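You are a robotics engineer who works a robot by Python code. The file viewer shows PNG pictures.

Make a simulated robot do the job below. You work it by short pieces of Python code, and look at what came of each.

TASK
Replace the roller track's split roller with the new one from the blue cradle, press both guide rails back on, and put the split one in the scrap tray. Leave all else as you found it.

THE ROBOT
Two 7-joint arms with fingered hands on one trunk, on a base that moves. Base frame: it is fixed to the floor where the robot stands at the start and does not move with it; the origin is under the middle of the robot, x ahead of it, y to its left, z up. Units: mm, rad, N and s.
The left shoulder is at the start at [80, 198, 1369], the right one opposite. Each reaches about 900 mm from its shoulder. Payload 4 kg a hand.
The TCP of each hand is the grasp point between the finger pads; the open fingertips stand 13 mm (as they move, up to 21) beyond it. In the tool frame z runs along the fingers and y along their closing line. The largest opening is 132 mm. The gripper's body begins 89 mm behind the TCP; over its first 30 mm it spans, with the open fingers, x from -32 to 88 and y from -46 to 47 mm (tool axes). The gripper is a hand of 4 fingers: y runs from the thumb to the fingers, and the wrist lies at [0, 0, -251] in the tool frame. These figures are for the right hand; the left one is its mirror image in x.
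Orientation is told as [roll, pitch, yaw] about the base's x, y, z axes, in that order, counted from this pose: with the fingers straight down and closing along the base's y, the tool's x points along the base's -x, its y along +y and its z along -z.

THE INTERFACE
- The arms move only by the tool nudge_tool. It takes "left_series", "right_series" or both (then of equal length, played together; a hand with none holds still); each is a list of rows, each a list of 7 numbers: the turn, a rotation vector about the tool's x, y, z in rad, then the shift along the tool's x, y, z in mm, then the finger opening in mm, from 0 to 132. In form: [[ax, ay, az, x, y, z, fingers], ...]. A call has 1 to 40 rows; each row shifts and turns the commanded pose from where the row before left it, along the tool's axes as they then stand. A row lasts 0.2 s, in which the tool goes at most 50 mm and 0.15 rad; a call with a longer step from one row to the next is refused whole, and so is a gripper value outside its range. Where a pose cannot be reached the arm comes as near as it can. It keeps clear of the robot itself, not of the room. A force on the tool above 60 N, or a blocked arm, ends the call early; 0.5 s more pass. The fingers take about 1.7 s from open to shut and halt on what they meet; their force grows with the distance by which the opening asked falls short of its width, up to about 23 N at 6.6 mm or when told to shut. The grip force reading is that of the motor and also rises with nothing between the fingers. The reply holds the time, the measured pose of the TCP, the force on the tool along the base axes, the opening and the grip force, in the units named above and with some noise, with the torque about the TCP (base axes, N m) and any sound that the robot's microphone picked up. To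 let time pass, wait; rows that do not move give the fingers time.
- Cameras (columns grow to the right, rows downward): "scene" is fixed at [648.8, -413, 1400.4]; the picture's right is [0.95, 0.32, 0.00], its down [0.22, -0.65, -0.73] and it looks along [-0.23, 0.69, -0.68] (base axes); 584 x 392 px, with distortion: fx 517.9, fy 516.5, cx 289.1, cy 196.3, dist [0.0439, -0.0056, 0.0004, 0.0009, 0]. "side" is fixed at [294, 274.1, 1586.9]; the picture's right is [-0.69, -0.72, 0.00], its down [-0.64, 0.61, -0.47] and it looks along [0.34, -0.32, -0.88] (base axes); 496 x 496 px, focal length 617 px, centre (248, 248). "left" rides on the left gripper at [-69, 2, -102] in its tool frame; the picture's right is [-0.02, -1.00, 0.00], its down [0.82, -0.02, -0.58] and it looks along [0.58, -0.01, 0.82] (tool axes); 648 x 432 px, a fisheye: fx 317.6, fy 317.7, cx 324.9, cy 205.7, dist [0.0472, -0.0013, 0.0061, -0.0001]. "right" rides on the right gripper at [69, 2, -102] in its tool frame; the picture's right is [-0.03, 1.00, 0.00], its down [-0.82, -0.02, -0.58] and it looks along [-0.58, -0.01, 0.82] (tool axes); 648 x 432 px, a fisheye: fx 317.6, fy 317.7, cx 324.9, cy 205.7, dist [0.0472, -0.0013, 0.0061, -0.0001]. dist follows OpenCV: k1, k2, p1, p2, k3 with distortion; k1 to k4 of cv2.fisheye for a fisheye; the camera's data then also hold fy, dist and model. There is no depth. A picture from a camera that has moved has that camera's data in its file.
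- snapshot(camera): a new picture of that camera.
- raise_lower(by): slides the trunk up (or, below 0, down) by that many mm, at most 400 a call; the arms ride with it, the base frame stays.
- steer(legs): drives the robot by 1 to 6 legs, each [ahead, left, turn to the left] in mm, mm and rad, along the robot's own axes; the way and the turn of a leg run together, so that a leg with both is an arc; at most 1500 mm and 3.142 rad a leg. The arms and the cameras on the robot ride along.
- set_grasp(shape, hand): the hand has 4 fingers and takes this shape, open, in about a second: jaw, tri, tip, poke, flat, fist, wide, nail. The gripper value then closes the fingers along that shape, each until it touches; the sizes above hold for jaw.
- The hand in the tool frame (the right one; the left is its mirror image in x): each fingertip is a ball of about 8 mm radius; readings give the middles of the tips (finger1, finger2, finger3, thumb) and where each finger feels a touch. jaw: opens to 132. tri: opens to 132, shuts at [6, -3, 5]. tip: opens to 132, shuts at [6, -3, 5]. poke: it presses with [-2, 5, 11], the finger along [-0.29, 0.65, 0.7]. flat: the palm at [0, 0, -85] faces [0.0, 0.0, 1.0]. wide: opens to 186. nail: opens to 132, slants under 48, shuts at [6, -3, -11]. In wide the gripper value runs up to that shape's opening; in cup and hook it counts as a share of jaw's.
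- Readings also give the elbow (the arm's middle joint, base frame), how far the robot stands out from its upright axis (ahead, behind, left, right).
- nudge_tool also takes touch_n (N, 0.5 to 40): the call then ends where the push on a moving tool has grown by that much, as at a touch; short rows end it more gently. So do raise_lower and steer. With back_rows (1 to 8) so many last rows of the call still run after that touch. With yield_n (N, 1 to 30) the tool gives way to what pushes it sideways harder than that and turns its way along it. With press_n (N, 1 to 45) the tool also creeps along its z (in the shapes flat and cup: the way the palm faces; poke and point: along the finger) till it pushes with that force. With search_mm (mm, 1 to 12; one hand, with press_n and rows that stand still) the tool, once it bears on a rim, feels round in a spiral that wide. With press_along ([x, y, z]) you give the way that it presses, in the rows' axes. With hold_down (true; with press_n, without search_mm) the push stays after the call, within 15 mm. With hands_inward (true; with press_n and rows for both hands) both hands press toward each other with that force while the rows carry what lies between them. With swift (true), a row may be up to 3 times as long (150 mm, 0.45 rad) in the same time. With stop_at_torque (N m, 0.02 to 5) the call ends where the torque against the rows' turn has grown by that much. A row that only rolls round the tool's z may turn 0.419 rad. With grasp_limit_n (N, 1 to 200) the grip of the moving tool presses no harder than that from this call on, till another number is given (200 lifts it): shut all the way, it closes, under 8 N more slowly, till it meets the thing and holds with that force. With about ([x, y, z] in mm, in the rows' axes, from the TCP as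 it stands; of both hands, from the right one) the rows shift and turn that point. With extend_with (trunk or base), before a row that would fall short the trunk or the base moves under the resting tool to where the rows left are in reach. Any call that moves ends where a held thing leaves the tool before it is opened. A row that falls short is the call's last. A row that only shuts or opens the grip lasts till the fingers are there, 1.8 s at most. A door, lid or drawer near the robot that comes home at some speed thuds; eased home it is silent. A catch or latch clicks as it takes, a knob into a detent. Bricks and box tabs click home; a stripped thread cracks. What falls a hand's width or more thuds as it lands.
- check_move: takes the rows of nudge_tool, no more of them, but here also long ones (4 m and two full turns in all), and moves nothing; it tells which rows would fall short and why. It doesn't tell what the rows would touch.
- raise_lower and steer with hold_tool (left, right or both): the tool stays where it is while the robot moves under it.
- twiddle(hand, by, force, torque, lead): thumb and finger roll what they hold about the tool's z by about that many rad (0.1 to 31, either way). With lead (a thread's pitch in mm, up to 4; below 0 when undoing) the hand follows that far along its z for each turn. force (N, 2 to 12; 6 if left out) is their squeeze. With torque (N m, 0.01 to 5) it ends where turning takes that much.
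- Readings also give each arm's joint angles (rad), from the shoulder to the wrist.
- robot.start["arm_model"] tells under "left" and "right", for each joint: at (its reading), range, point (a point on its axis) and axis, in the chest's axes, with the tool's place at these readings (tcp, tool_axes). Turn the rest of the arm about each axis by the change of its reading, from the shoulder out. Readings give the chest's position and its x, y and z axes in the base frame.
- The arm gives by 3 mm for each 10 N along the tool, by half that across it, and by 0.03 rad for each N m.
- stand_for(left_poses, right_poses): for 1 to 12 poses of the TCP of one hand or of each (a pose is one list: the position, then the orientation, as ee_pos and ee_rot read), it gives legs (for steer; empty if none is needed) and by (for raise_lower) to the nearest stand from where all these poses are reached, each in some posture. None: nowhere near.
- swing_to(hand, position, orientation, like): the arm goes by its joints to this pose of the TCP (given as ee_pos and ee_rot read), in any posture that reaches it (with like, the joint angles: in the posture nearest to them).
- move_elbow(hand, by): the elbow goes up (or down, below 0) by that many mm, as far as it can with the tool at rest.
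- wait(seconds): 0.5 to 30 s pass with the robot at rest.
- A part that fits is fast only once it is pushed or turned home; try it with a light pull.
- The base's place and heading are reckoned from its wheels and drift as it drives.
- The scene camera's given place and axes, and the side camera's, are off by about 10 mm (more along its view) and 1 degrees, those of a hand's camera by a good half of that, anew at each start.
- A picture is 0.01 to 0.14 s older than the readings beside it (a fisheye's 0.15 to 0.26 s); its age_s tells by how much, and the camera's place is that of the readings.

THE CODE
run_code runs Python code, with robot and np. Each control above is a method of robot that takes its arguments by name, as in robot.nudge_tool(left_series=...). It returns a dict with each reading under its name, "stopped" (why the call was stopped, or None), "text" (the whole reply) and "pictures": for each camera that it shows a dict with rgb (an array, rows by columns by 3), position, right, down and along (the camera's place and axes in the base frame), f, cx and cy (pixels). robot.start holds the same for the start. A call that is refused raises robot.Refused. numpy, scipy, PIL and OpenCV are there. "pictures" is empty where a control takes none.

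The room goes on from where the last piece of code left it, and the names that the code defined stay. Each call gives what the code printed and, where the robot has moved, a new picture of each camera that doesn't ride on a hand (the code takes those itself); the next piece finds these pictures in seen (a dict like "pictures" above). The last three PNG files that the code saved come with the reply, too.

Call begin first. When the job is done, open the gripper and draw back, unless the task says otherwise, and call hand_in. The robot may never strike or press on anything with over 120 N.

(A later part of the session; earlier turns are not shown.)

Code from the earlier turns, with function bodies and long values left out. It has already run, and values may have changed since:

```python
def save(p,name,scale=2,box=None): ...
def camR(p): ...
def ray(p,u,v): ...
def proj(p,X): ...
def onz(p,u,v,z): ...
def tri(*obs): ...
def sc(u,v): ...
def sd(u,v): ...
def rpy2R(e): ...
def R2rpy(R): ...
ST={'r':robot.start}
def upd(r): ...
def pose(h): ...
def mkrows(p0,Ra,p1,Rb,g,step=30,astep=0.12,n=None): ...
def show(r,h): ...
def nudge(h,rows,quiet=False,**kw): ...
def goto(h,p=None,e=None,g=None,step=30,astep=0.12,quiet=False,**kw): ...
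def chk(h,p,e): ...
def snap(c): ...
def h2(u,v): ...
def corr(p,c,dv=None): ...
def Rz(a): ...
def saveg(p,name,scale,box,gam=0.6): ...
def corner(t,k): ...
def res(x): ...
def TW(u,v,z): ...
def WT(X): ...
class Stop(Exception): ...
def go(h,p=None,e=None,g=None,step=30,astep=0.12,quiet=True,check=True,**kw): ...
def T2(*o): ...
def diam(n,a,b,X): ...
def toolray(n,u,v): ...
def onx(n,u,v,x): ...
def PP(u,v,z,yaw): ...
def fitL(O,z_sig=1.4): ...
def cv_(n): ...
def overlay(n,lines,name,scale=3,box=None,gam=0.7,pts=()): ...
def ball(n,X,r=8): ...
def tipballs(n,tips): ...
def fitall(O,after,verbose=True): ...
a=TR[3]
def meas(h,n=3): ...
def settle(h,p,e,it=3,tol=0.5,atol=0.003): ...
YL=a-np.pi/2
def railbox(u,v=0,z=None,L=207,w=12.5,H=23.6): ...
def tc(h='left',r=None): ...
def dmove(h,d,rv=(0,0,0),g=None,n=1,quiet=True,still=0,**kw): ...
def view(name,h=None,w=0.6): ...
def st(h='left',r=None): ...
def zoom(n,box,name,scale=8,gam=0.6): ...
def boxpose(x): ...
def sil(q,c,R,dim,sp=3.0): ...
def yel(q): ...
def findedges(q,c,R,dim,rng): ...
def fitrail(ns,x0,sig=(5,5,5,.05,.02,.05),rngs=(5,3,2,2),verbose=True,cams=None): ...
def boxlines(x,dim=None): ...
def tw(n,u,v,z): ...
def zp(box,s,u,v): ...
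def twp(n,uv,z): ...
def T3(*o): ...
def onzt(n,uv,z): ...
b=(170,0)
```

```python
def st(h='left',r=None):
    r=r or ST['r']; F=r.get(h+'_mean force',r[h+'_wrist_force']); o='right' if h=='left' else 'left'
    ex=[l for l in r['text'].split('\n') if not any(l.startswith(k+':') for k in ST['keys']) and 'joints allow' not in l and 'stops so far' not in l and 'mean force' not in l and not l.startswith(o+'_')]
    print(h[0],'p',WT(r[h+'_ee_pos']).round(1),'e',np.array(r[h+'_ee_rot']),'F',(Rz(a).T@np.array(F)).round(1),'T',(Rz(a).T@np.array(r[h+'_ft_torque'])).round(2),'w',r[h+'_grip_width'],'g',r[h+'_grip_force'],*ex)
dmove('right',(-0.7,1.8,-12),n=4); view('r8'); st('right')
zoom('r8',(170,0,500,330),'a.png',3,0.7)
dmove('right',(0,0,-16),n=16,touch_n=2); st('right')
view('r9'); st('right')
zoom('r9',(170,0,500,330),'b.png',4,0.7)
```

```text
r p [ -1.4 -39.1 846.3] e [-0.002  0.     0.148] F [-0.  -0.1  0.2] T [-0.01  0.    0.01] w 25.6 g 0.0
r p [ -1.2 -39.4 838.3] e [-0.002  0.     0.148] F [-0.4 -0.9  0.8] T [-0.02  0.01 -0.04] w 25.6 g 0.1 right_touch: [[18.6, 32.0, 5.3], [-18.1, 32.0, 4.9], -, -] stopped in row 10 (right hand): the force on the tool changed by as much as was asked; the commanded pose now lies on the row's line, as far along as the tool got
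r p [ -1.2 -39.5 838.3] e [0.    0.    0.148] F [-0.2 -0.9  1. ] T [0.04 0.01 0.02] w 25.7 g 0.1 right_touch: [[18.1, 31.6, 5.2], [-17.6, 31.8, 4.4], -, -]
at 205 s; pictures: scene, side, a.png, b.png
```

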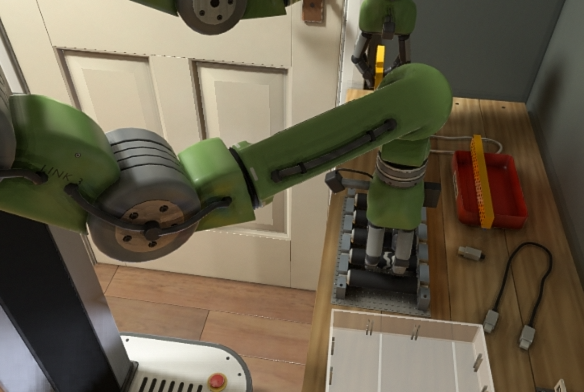

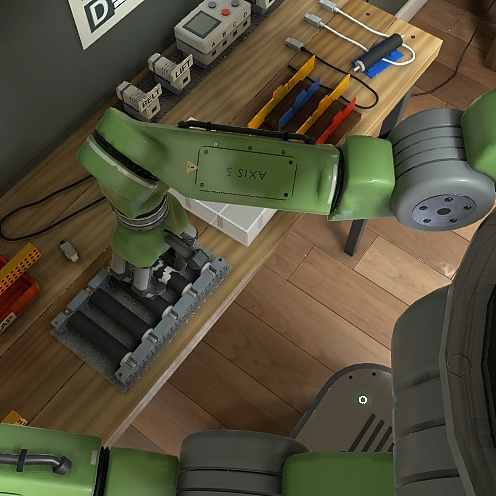

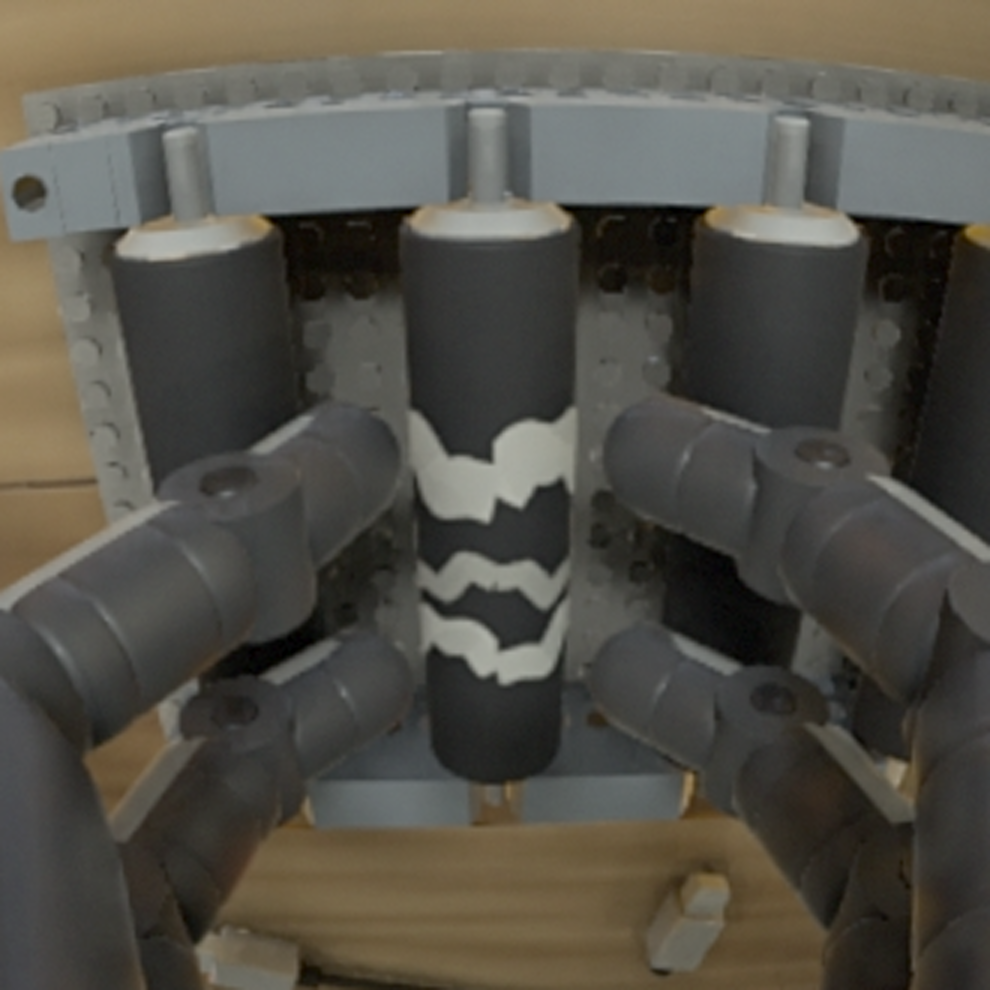

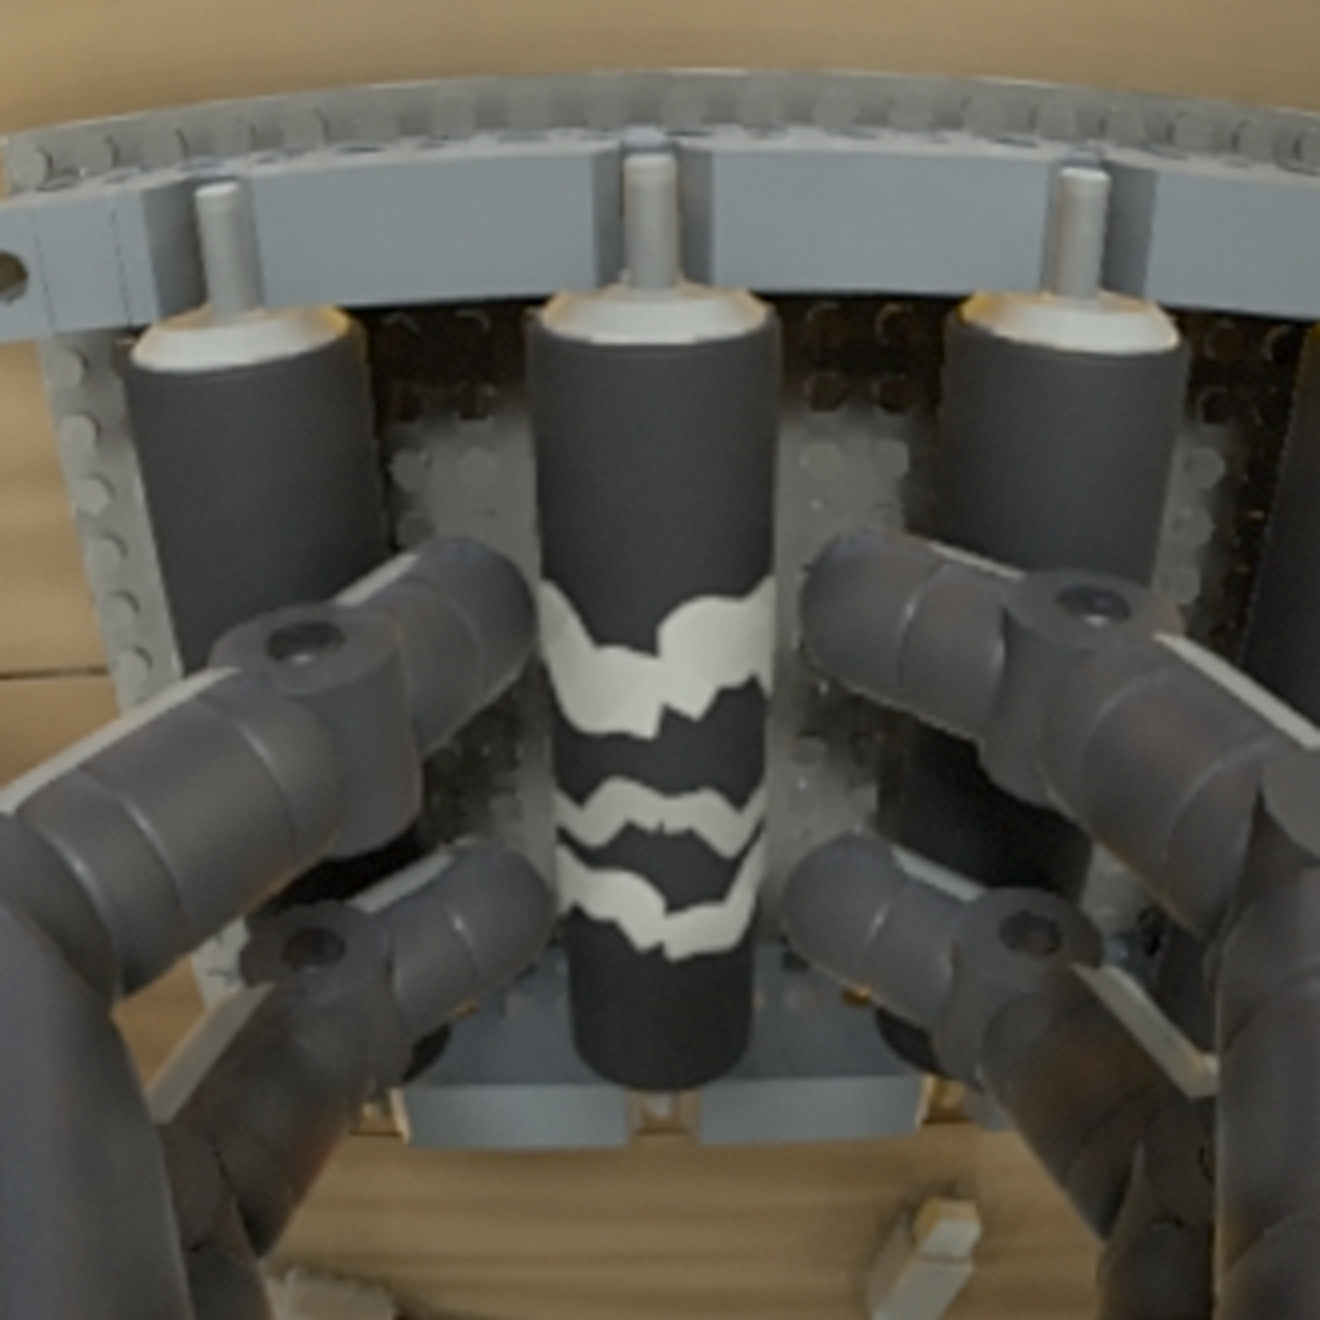

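```python
dmove('right',(0,-1.2,0),g=22.5,still=2); st('right')
dmove('right',(0,0,-5),n=8,touch_n=3); st('right')
view('r10'); st('right'); print(ST['r']['right_fingertips'])
nudge('right',[[0,0,0,0,0,0,10]]*3,quiet=True,grasp_limit_n=8); st('right')
view('r11'); st('right'); print(ST['r']['right_fingertips'])
zoom('r11',(170,0,500,330),'b.png',4,0.7)
```

```text
r p [ -0.8 -40.9 837.9] e [-0.002  0.     0.147] F [-0.2  0.1  0.7] T [-0.03 -0.01  0.03] w 23.0 g 0.2
r p [  0.3 -41.  836.9] e [-0.002  0.     0.148] F [-0.6 -0.6  1.4] T [-0.   -0.02  0.03] w 22.3 g 0.0 right_touch: [[18.1, 31.9, 4.2], -, [-18.6, -32.1, 4.1], -] stopped in row 8 (right hand): the force on the tool changed by as much as was asked; the commanded pose now lies on the row's line, as far along as the tool got
r p [  0.3 -40.9 837.1] e [-0.002  0.     0.148] F [-0.5  0.2  1. ] T [-0.02  0.02  0.03] w 22.3 g 0.1 right_touch: [[17.8, 32.3, 4.3], -, [-17.2, -32.4, 3.7], -]
[[17.6, 19.1, 5.2], [-17.8, 19.3, 5.3], [-18.2, -19.1, 5.3], [17.2, -18.7, 5.2]]
r p [  0.4 -41.1 836.8] e [-0.002  0.     0.148] F [-0.5 -0.   0.9] T [ 0.01 -0.01  0.04] w 16.8 g 7.9 right_touch: [[17.9, 10.7, 6.8], [-18.3, 10.8, 6.1], [-16.9, -10.8, 7.2], [17.6, -9.7, 7.4]]
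r p [  0.4 -41.1 836.8] e [-0.002  0.     0.148] F [-0.  -0.4  0.5] T [ 0.01 -0.    0.03] w 16.8 g 8.1 right_touch: [[17.9, 11.1, 7.5], [-18.0, 10.9, 6.7], [-18.2, -9.5, 7.2], [17.5, -10.1, 6.7]]
[[17.7, 16.8, 5.2], [-18.1, 16.1, 4.0], [-17.7, -15.9, 4.7], [17.5, -15.8, 5.4]]
at 211 s; pictures: scene, side, b.png
```

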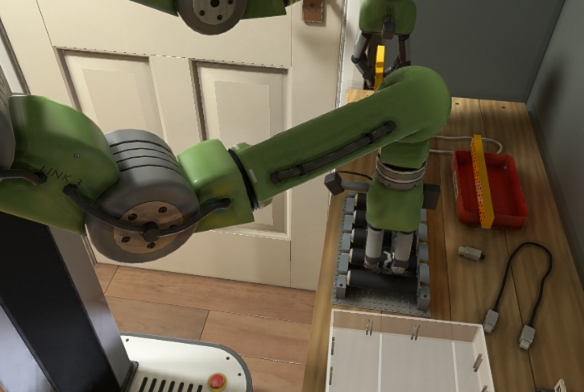

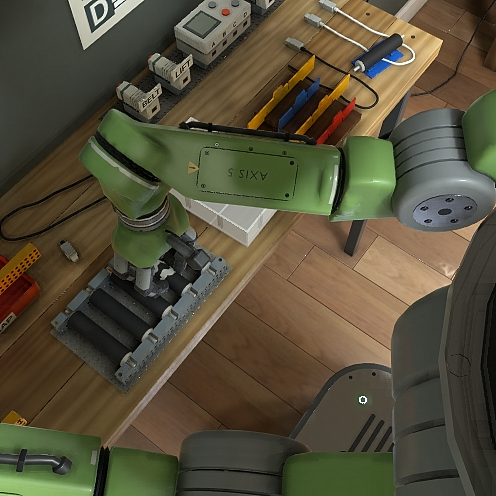

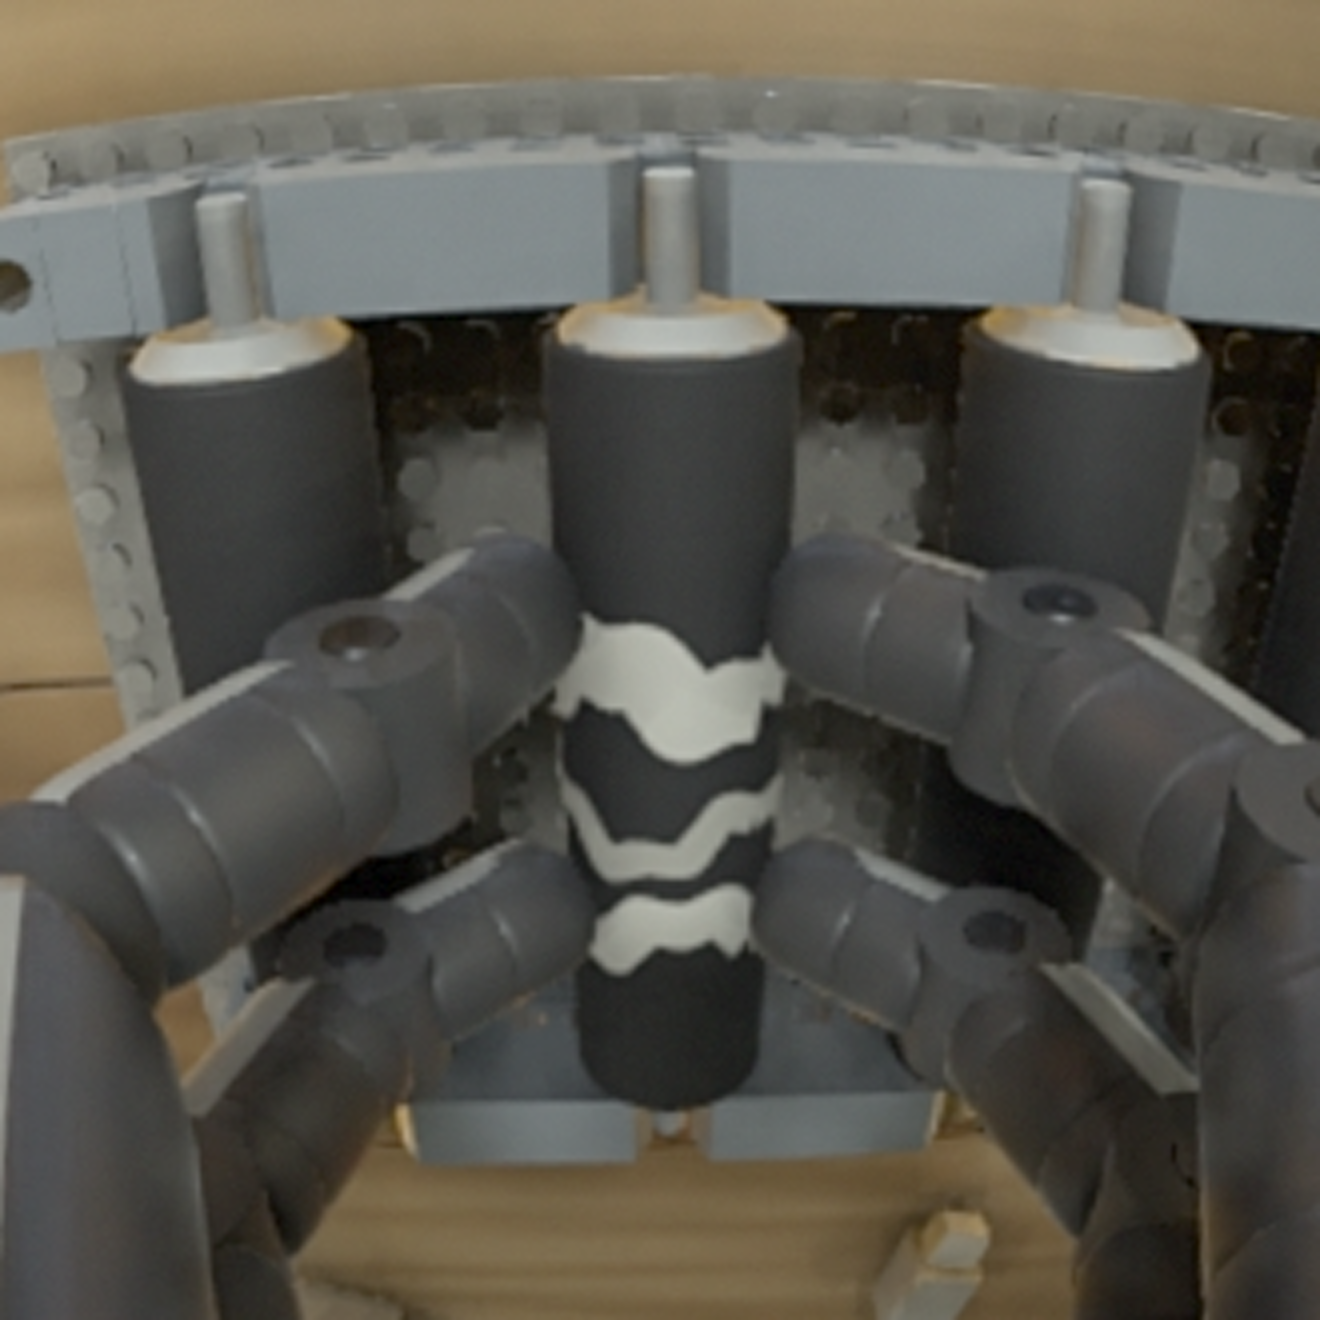

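```python
SEAT=pose('right')
dmove('right',(0,0,4),n=3,still=2); st('right')
upd(robot.wait(seconds=2)); st('right')
dmove('right',(0,0,10),n=4,still=2); st('right')
view('r12',w=2); st('right')
zoom('r12',(170,0,500,330),'b.png',4,0.7)
```

```text
r p [ -1.3 -41.6 838.8] e [-0.002  0.     0.148] F [ 0.1  0.8 -0.3] T [0.03 0.01 0.02] w 16.8 g 7.9 right_touch: [[18.0, 11.0, 6.6], [-17.9, 11.4, 6.7], [-18.0, -9.7, 6.7], [18.4, -10.6, 7.0]]
r p [ -1.3 -41.6 838.7] e [-0.002  0.     0.148] F [ 0.2  0.5 -0.2] T [ 0.04 -0.02 -0.01] w 16.8 g 8.5 right_touch: [[18.5, 11.0, 7.1], [-18.0, 11.4, 6.9], [-18.4, -10.4, 7.1], [17.1, -10.2, 7.9]]
r p [ -1.  -40.3 848.5] e [-0.002  0.     0.147] F [ 0.1 -0.4  0. ] T [ 0.03 -0.   -0.02] w 16.7 g 8.0 right_touch: [[17.9, 11.6, 7.3], [-18.0, 11.1, 6.3], [-18.1, -10.1, 7.1], [17.9, -10.3, 7.3]]
r p [ -1.  -40.2 848.4] e [-0.002  0.     0.148] F [ 0.1 -0.  -0.3] T [ 0.01 -0.01 -0.01] w 16.7 g 8.5 right_touch: [[18.0, 11.3, 6.7], [-17.7, 11.5, 7.2], [-18.4, -9.3, 7.7], [18.8, -10.2, 7.3]]
at 217 s; pictures: scene, side, b.png
```

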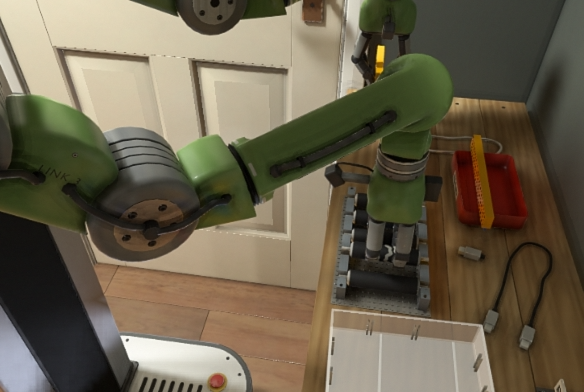

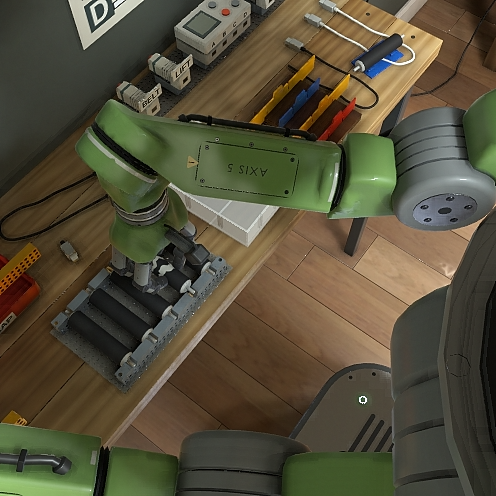

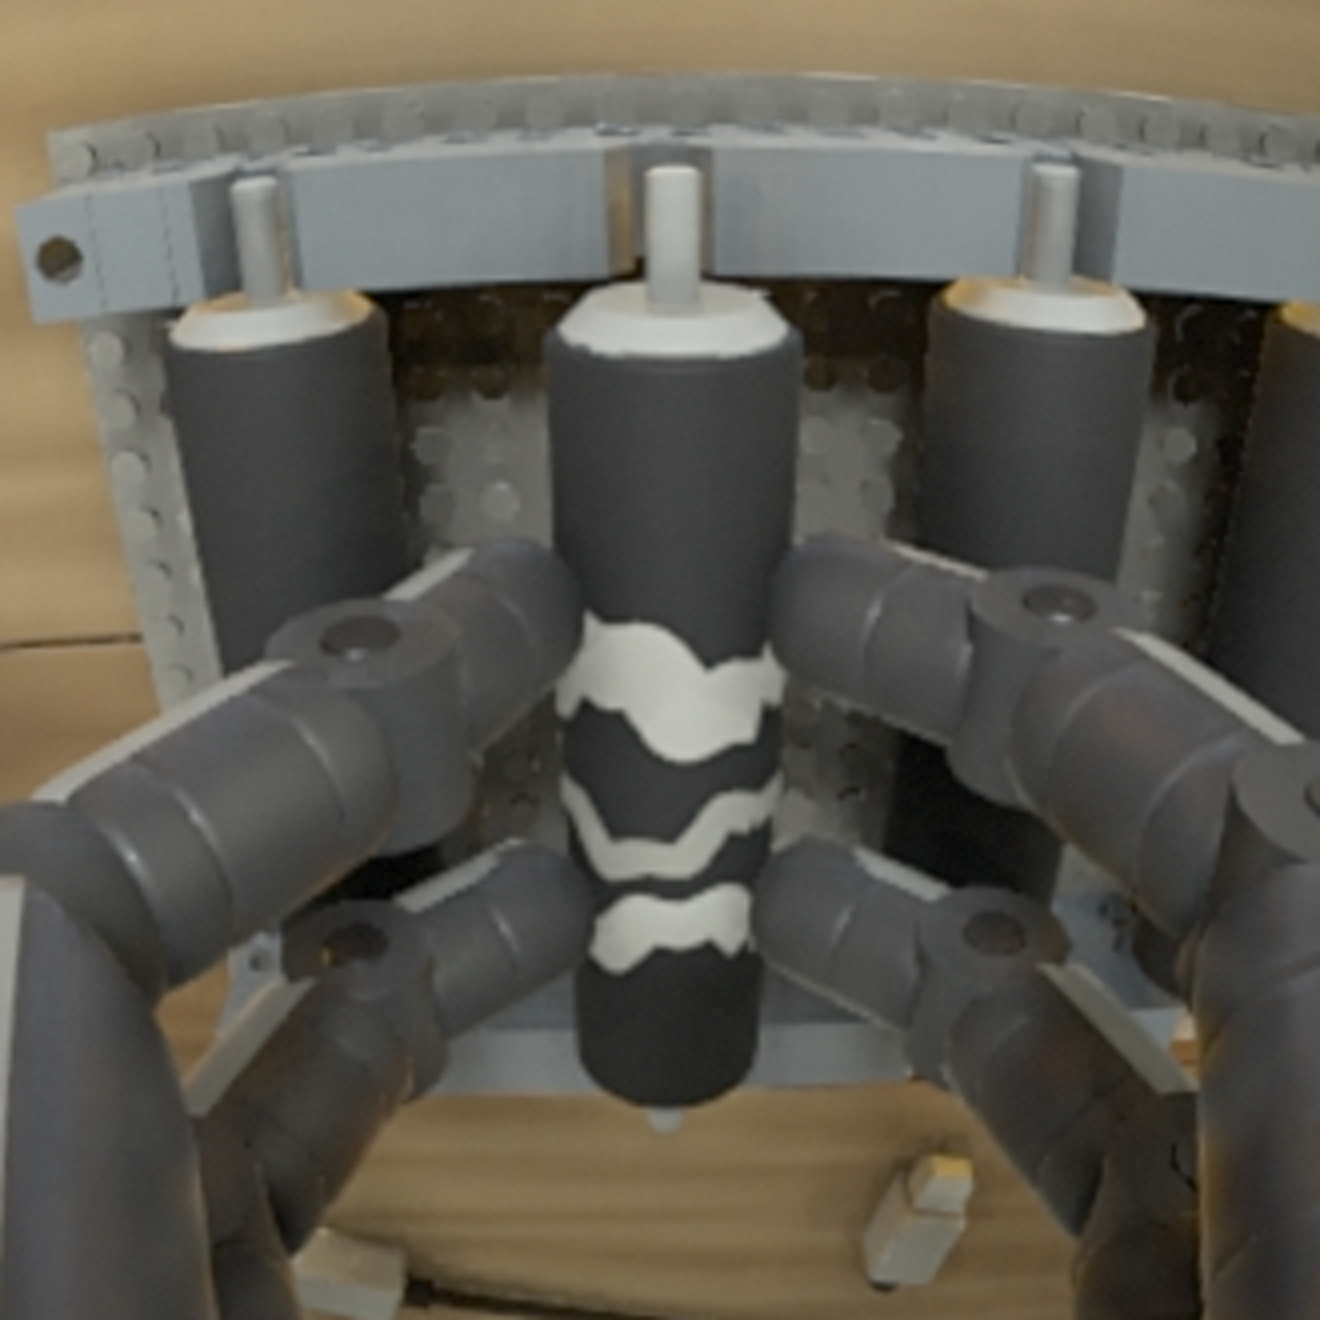

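```python
go('right',TW(0,-41,868),[0,0,0.148],step=8)
go('right',TW(0,59,868),[0,0,0.148],step=15); view('r13'); st('right')
go('right',TW(0,59,857),[0,0,0.148],step=5); view('r14'); st('right')
zoom('r14',(170,0,500,330),'b.png',4,0.7)
```

```text
r p [ -1.2  59.  869.3] e [0.005 0.002 0.144] F [-0.1  0.1 -0.1] T [-0.03 -0.01  0.  ] w 16.7 g 7.9 right_touch: [[17.5, 10.9, 7.3], [-17.9, 11.3, 7.3], [-18.5, -9.0, 6.4], [17.8, -9.7, 7.0]]
r p [  1.2  60.  856.6] e [ 0.002 -0.006  0.154] F [ 0.1 -0.4 -0.5] T [ 0.01 -0.03  0.05] w 16.7 g 8.0 right_touch: [[17.9, 10.5, 7.0], [-17.4, 11.2, 6.5], [-18.4, -10.5, 6.5], [18.4, -10.2, 7.3]]
at 223 s; pictures: scene, side, b.png
```

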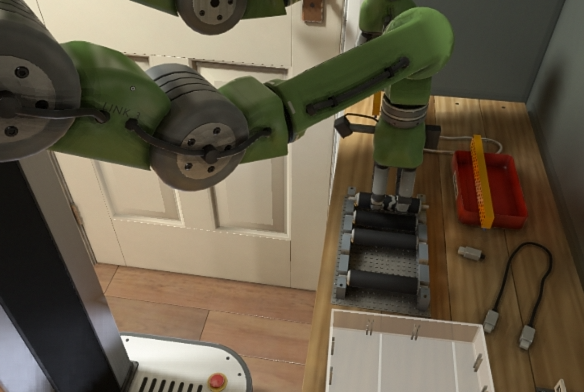

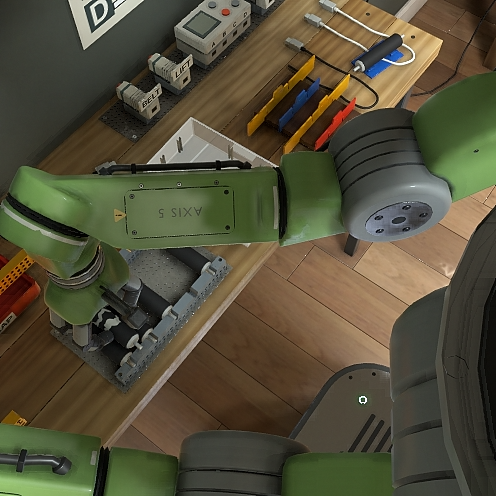

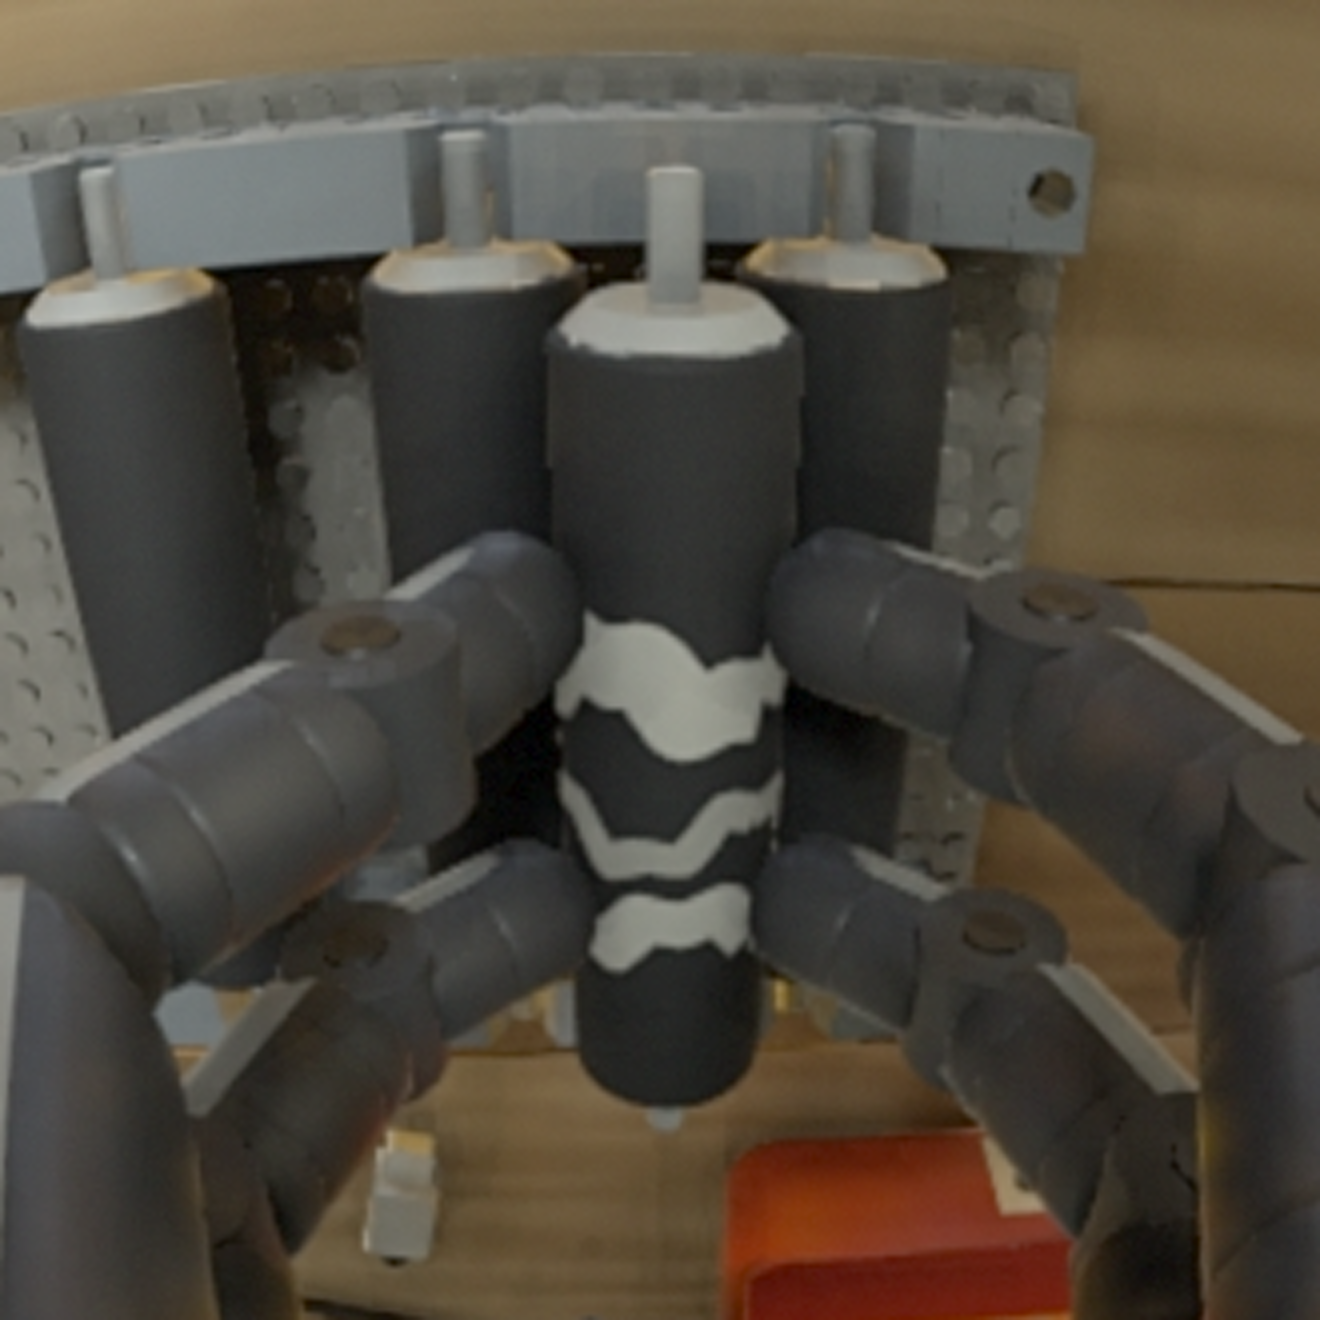

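```python
dmove('right',(-0.8,-0.5,-1),n=1); st('right')
dmove('right',(0,0,-9),n=14,touch_n=1.5); st('right')
view('r15'); st('right')
zoom('r15',(170,0,500,330),'a.png',3,0.7)
```

```text
r p [  0.6  57.7 855.8] e [ 0.002 -0.006  0.152] F [-0.3 -0.6  0.3] T [0.01 0.04 0.  ] w 16.7 g 8.1 right_touch: [[18.4, 10.7, 6.8], [-18.2, 10.6, 6.9], [-17.2, -9.9, 7.2], [18.2, -10.1, 7.2]]
r p [ -0.6  57.3 849.2] e [ 0.002 -0.006  0.154] F [0.1 0.8 0.1] T [-0.01  0.01  0.01] w 16.6 g 5.4 right_touch: [[18.1, 10.6, 7.4], [-18.6, 10.8, 6.6], [-19.0, -10.2, 7.0], [18.5, -10.2, 8.0]] stopped in row 13 (right hand): the force on the tool changed by as much as was asked; the commanded pose now lies on the row's line, as far along as the tool got
r p [ -0.6  57.3 849.2] e [ 0.002 -0.006  0.154] F [-0.3  0.3 -0. ] T [-0.03 -0.04  0.03] w 16.6 g 4.9 right_touch: [[17.3, 10.3, 6.9], [-18.2, 11.4, 7.4], [-18.9, -10.2, 6.7], [18.9, -10.0, 8.5]]
at 227 s; pictures: scene, side, a.png
```

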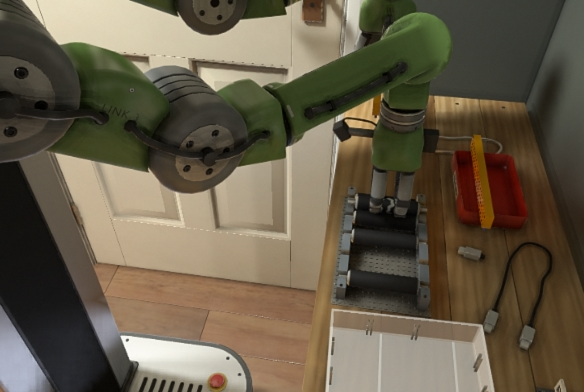

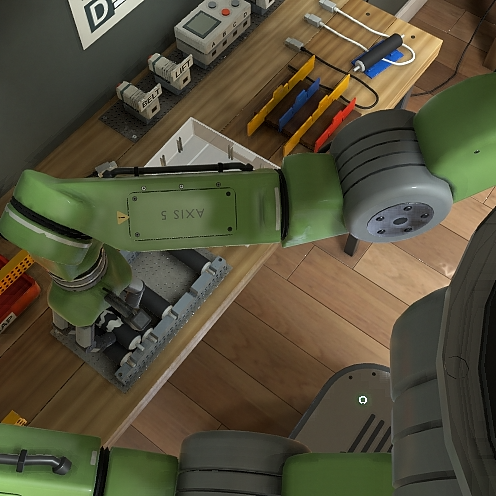

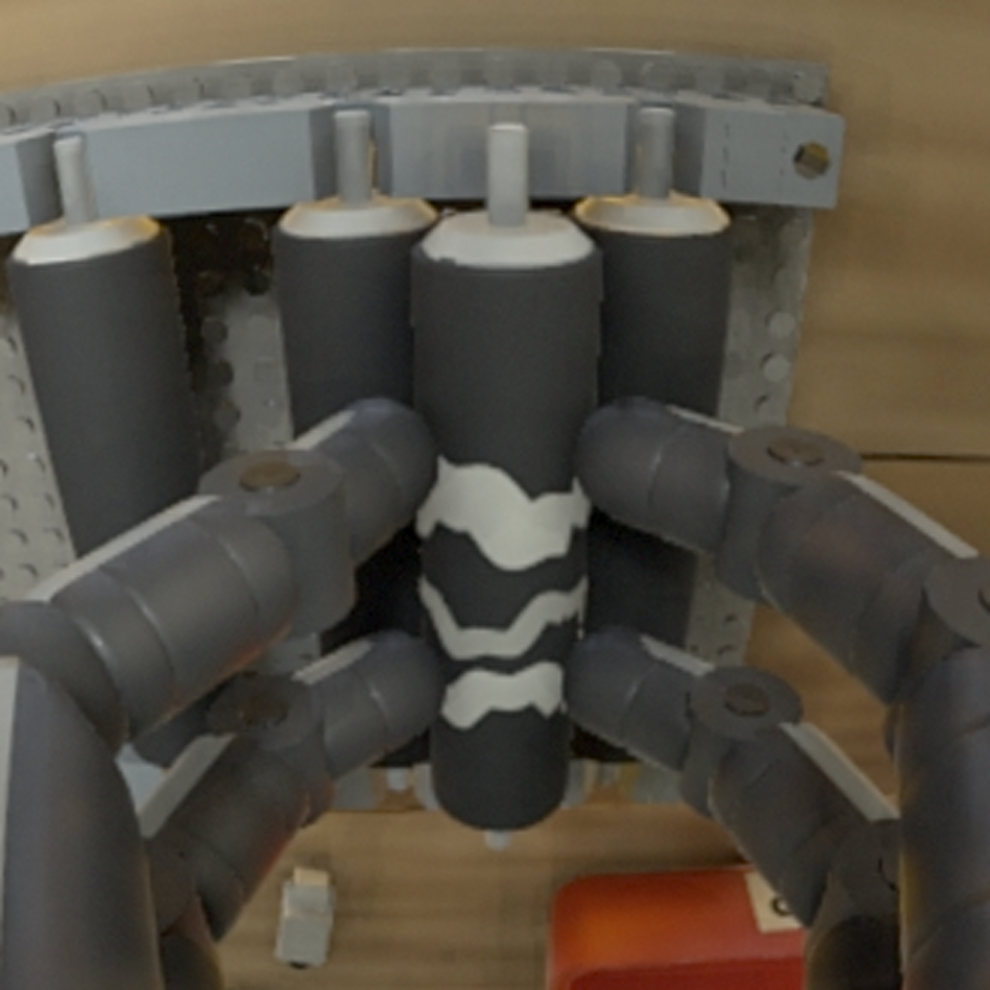

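```python
NEST=pose('right')
nudge('right',[[0,0,0,0,0,0,21]]*2,quiet=True); st('right')
dmove('right',(0,0,3),g=26,n=2,still=1); st('right')
dmove('right',(0,0,40),n=5); view('r16',w=1.5); st('right')
zoom('r16',(170,0,500,330),'a.png',3,0.7)
go('right',TW(10,-100,930),[0,0,a],g=60)
go('right',[730,-230,930],[0,0,-0.3])
go('right',[700,-400,920],[0,0,-1.0])
go('right',[696,-400,890],[0,0,-1.62]); view('r17'); st('right'); print(ST['r']['text'].split('right joints')[-1][:60])
zoom('r17',(0,0,648,432),'b.png',2,0.7)
```

```text
r p [ -0.4  57.4 849.4] e [ 0.002 -0.006  0.154] F [-0.3  0.3  0.5] T [-0.01  0.   -0.02] w 19.2 g 0.0 right_touch: [-, -, -, [21.5, -20.3, 15.0]]
r p [  1.   59.1 853.7] e [ 0.002 -0.006  0.154] F [ 0.8 -0.5 -0.5] T [ 0.06  0.03 -0.04] w 24.9 g 0.1
r p [ -0.1  58.3 893.4] e [ 0.003 -0.005  0.154] F [-0.1 -0.1 -0.2] T [-0.04  0.04  0.  ] w 24.9 g 0.1
r p [ -16.9 -551.   891.5] e [-0.003 -0.002 -1.62 ] F [ 0.2 -0.4 -0.1] T [ 0.03 -0.02 -0.01] w 58.8 g 0.0
time: 241.1
left_ee_pos: [556.5, 449.0, 919.9]
left_ee_rot:
at 241 s; pictures: scene, side, a.png, b.png
```

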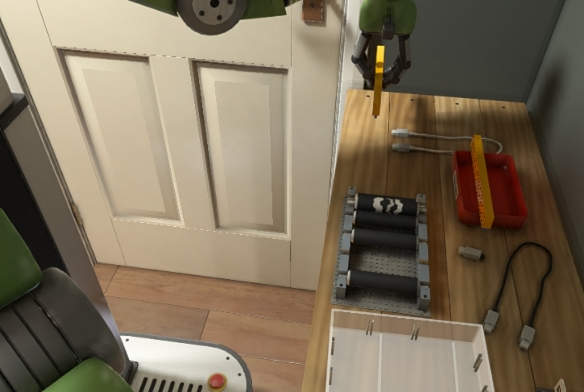

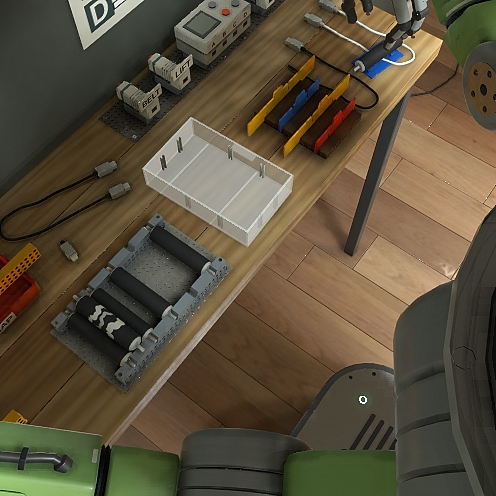

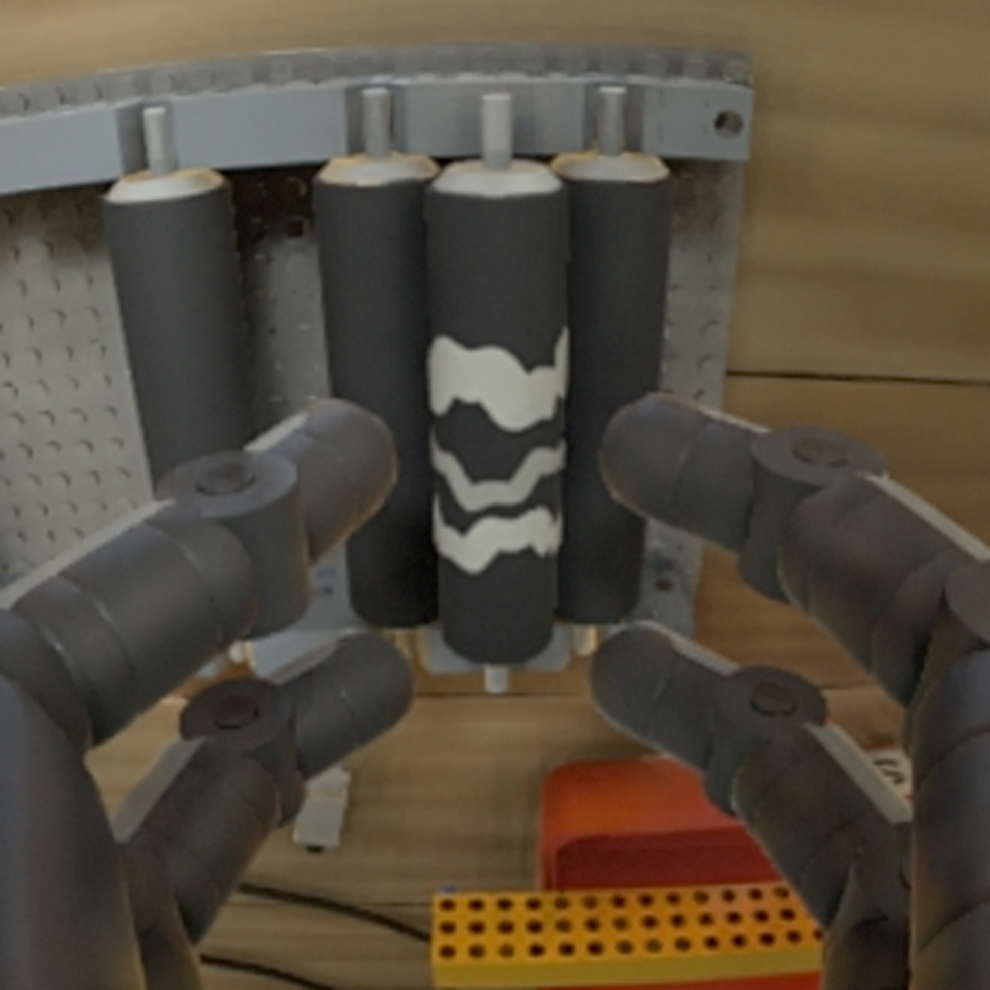

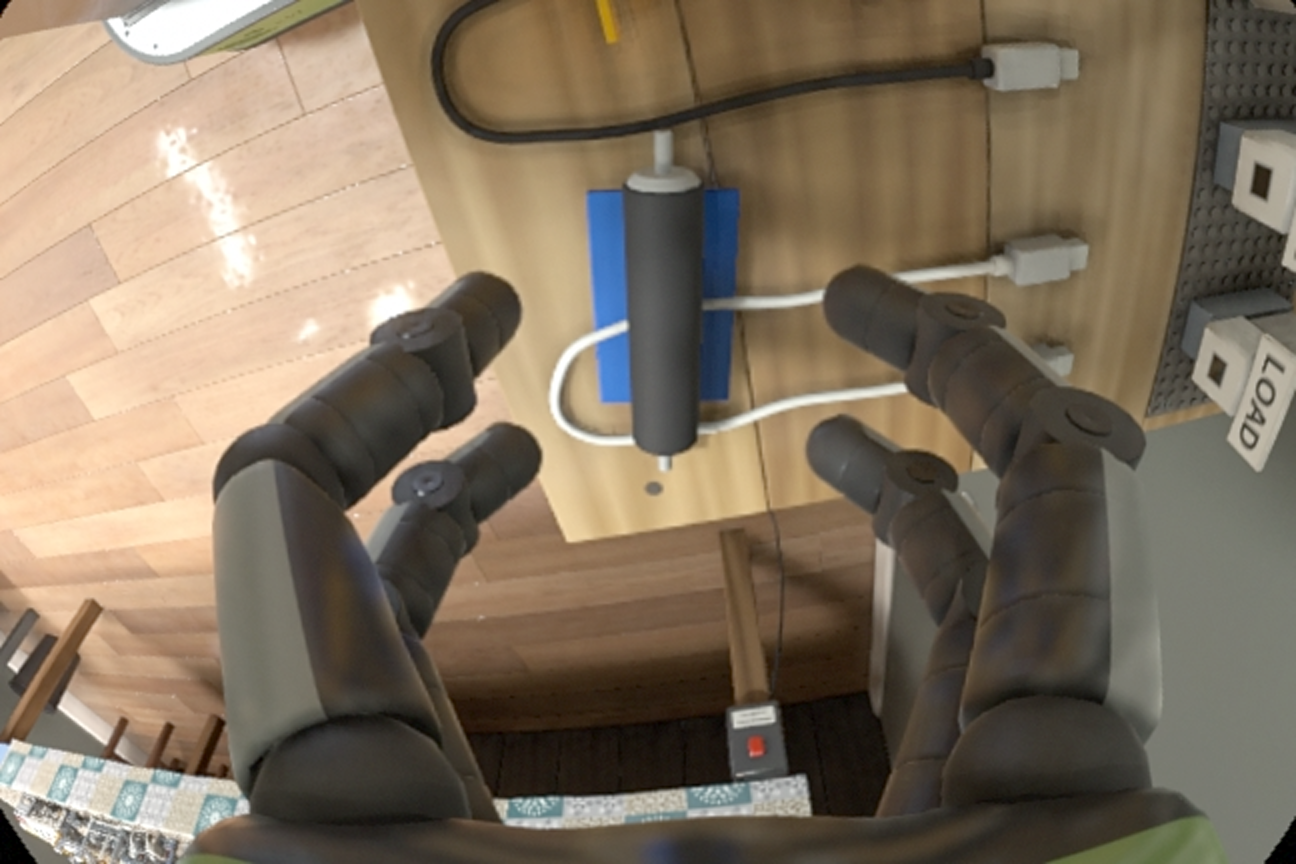

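```python
go('right',[696,-445,862],[0,0,-1.62],g=34); view('r18'); st('right')
zoom('r18',(170,0,500,330),'a.png',4,0.7)
b=(170,0)
print('ref',onzt('r11',zp(b,4,669,168),12.6),onzt('r11',zp(b,4,668,1130),12.6),onzt('r11',zp(b,4,547,400),12.6),onzt('r11',zp(b,4,796,400),12.6))
print(onz(cv_('r17'),*h2(663,130),815),onz(cv_('r17'),*h2(665,470),815))
```

```text
r p [ -26.5 -596.8  861.6] e [ 0.003 -0.001 -1.622] F [-0.4  0.3  0.3] T [-0.02 -0.02 -0.03] w 33.1 g 0.0
ref [61.82 -1.3  12.6 ] [-61.86  -1.6   12.6 ] [ 40.22 -12.99  12.6 ] [39.86 10.61 12.6 ]
[ 697.058 -362.975  815.   ] [ 690.277 -486.858  815.   ]
at 243 s; pictures: scene, side, a.png
```

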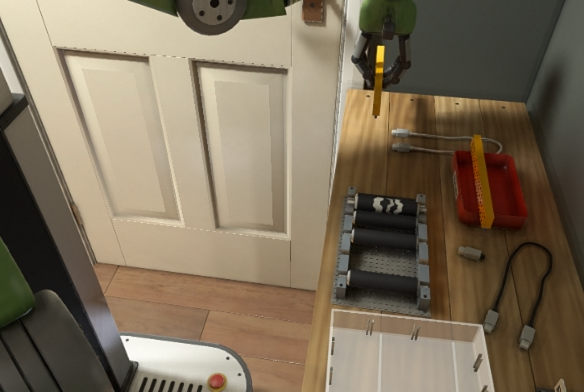

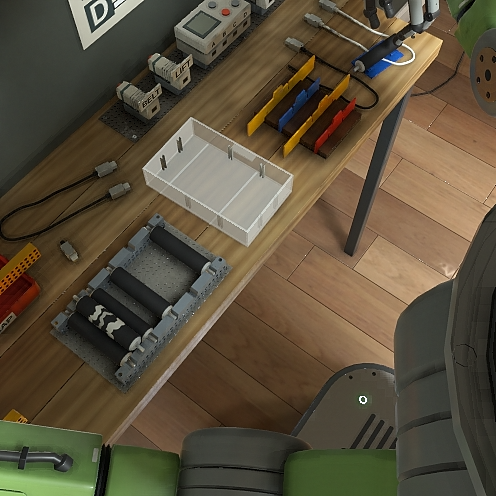

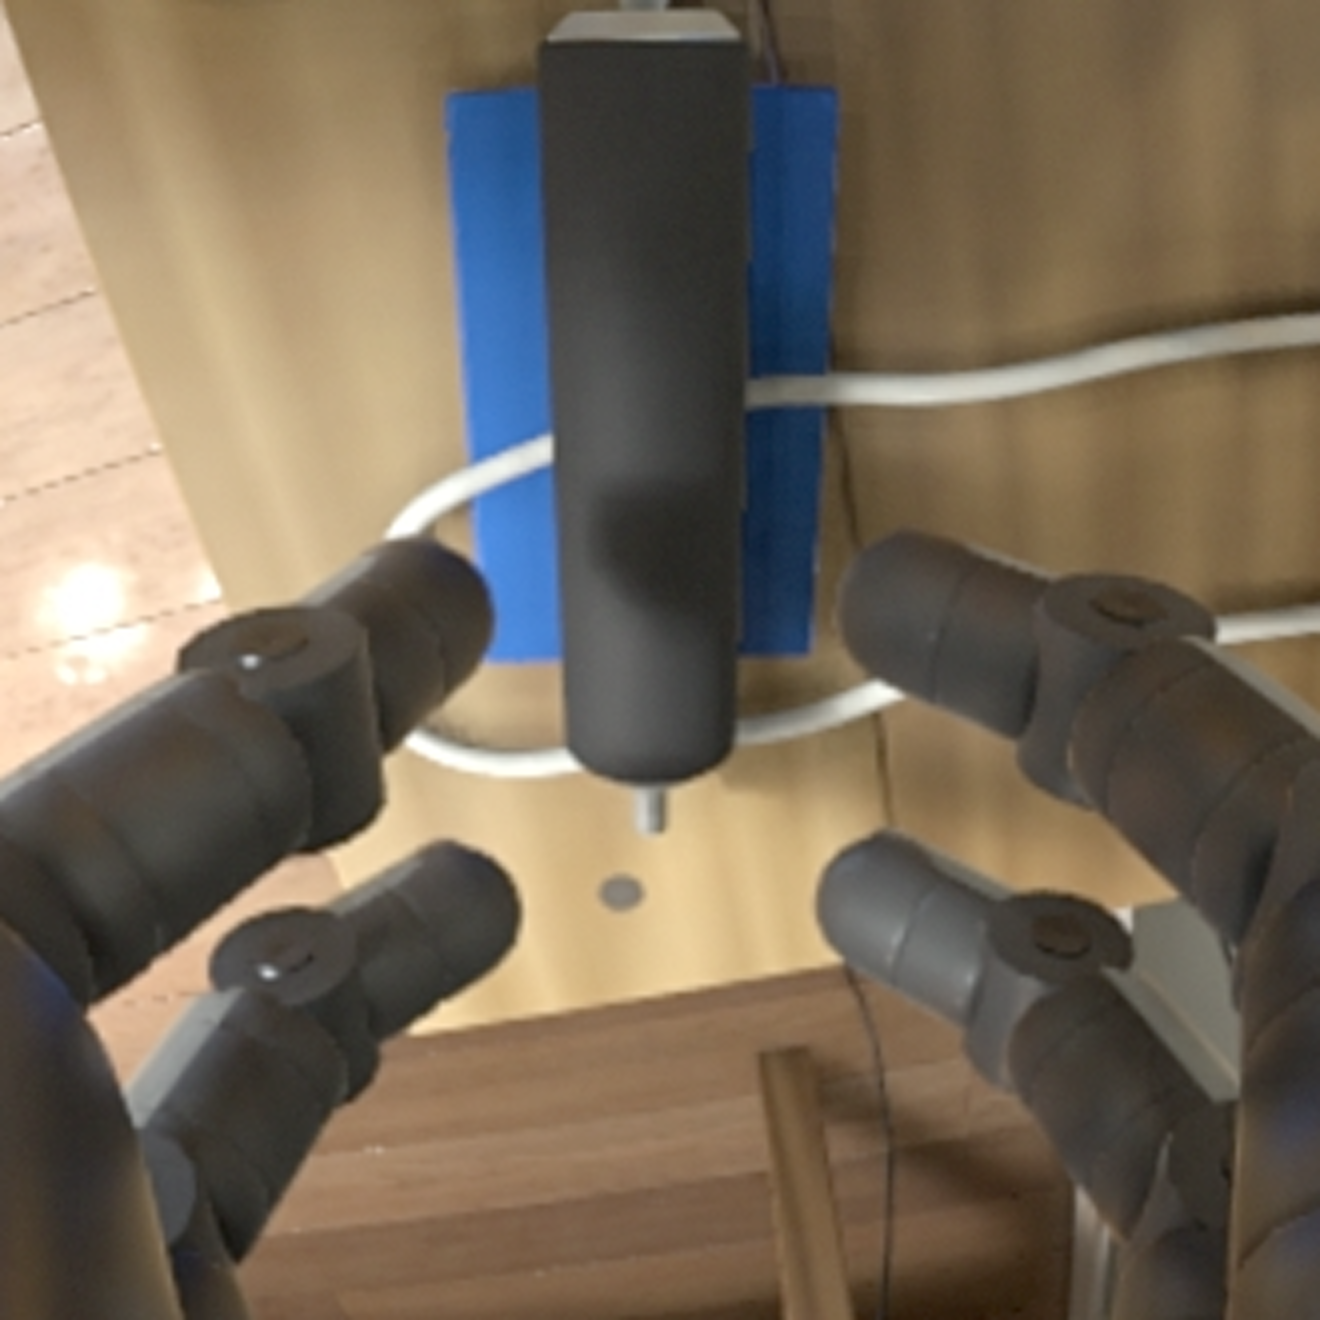

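```python
print(tri((cv_('r17'),*h2(665,470)),(cv_('r18'),*zp(b,4,651,832))))
go('right',[695.1,-425,850],[0,0,-1.625],g=30)
go('right',[695.1,-425,827.5],[0,0,-1.625],step=4,touch_n=2.5); st('right')
view('r19'); print(ST['r']['right_ee_pos'],ST['r']['right_ee_rot'])
zoom('r19',(170,0,500,330),'a.png',4,0.7)
```

```text
(array([ 690.3, -489.9,  811.4]), [0.2, 0.2])
r p [ -23.1 -573.8  827.9] e [-0.002  0.008 -1.631] F [-0.3  0.1  0.3] T [ 0.01 -0.02  0.  ] w 29.2 g 0.1
[694.7, -423.5, 827.8] [-0.002, 0.008, -1.631]
at 246 s; pictures: scene, side, a.png
```

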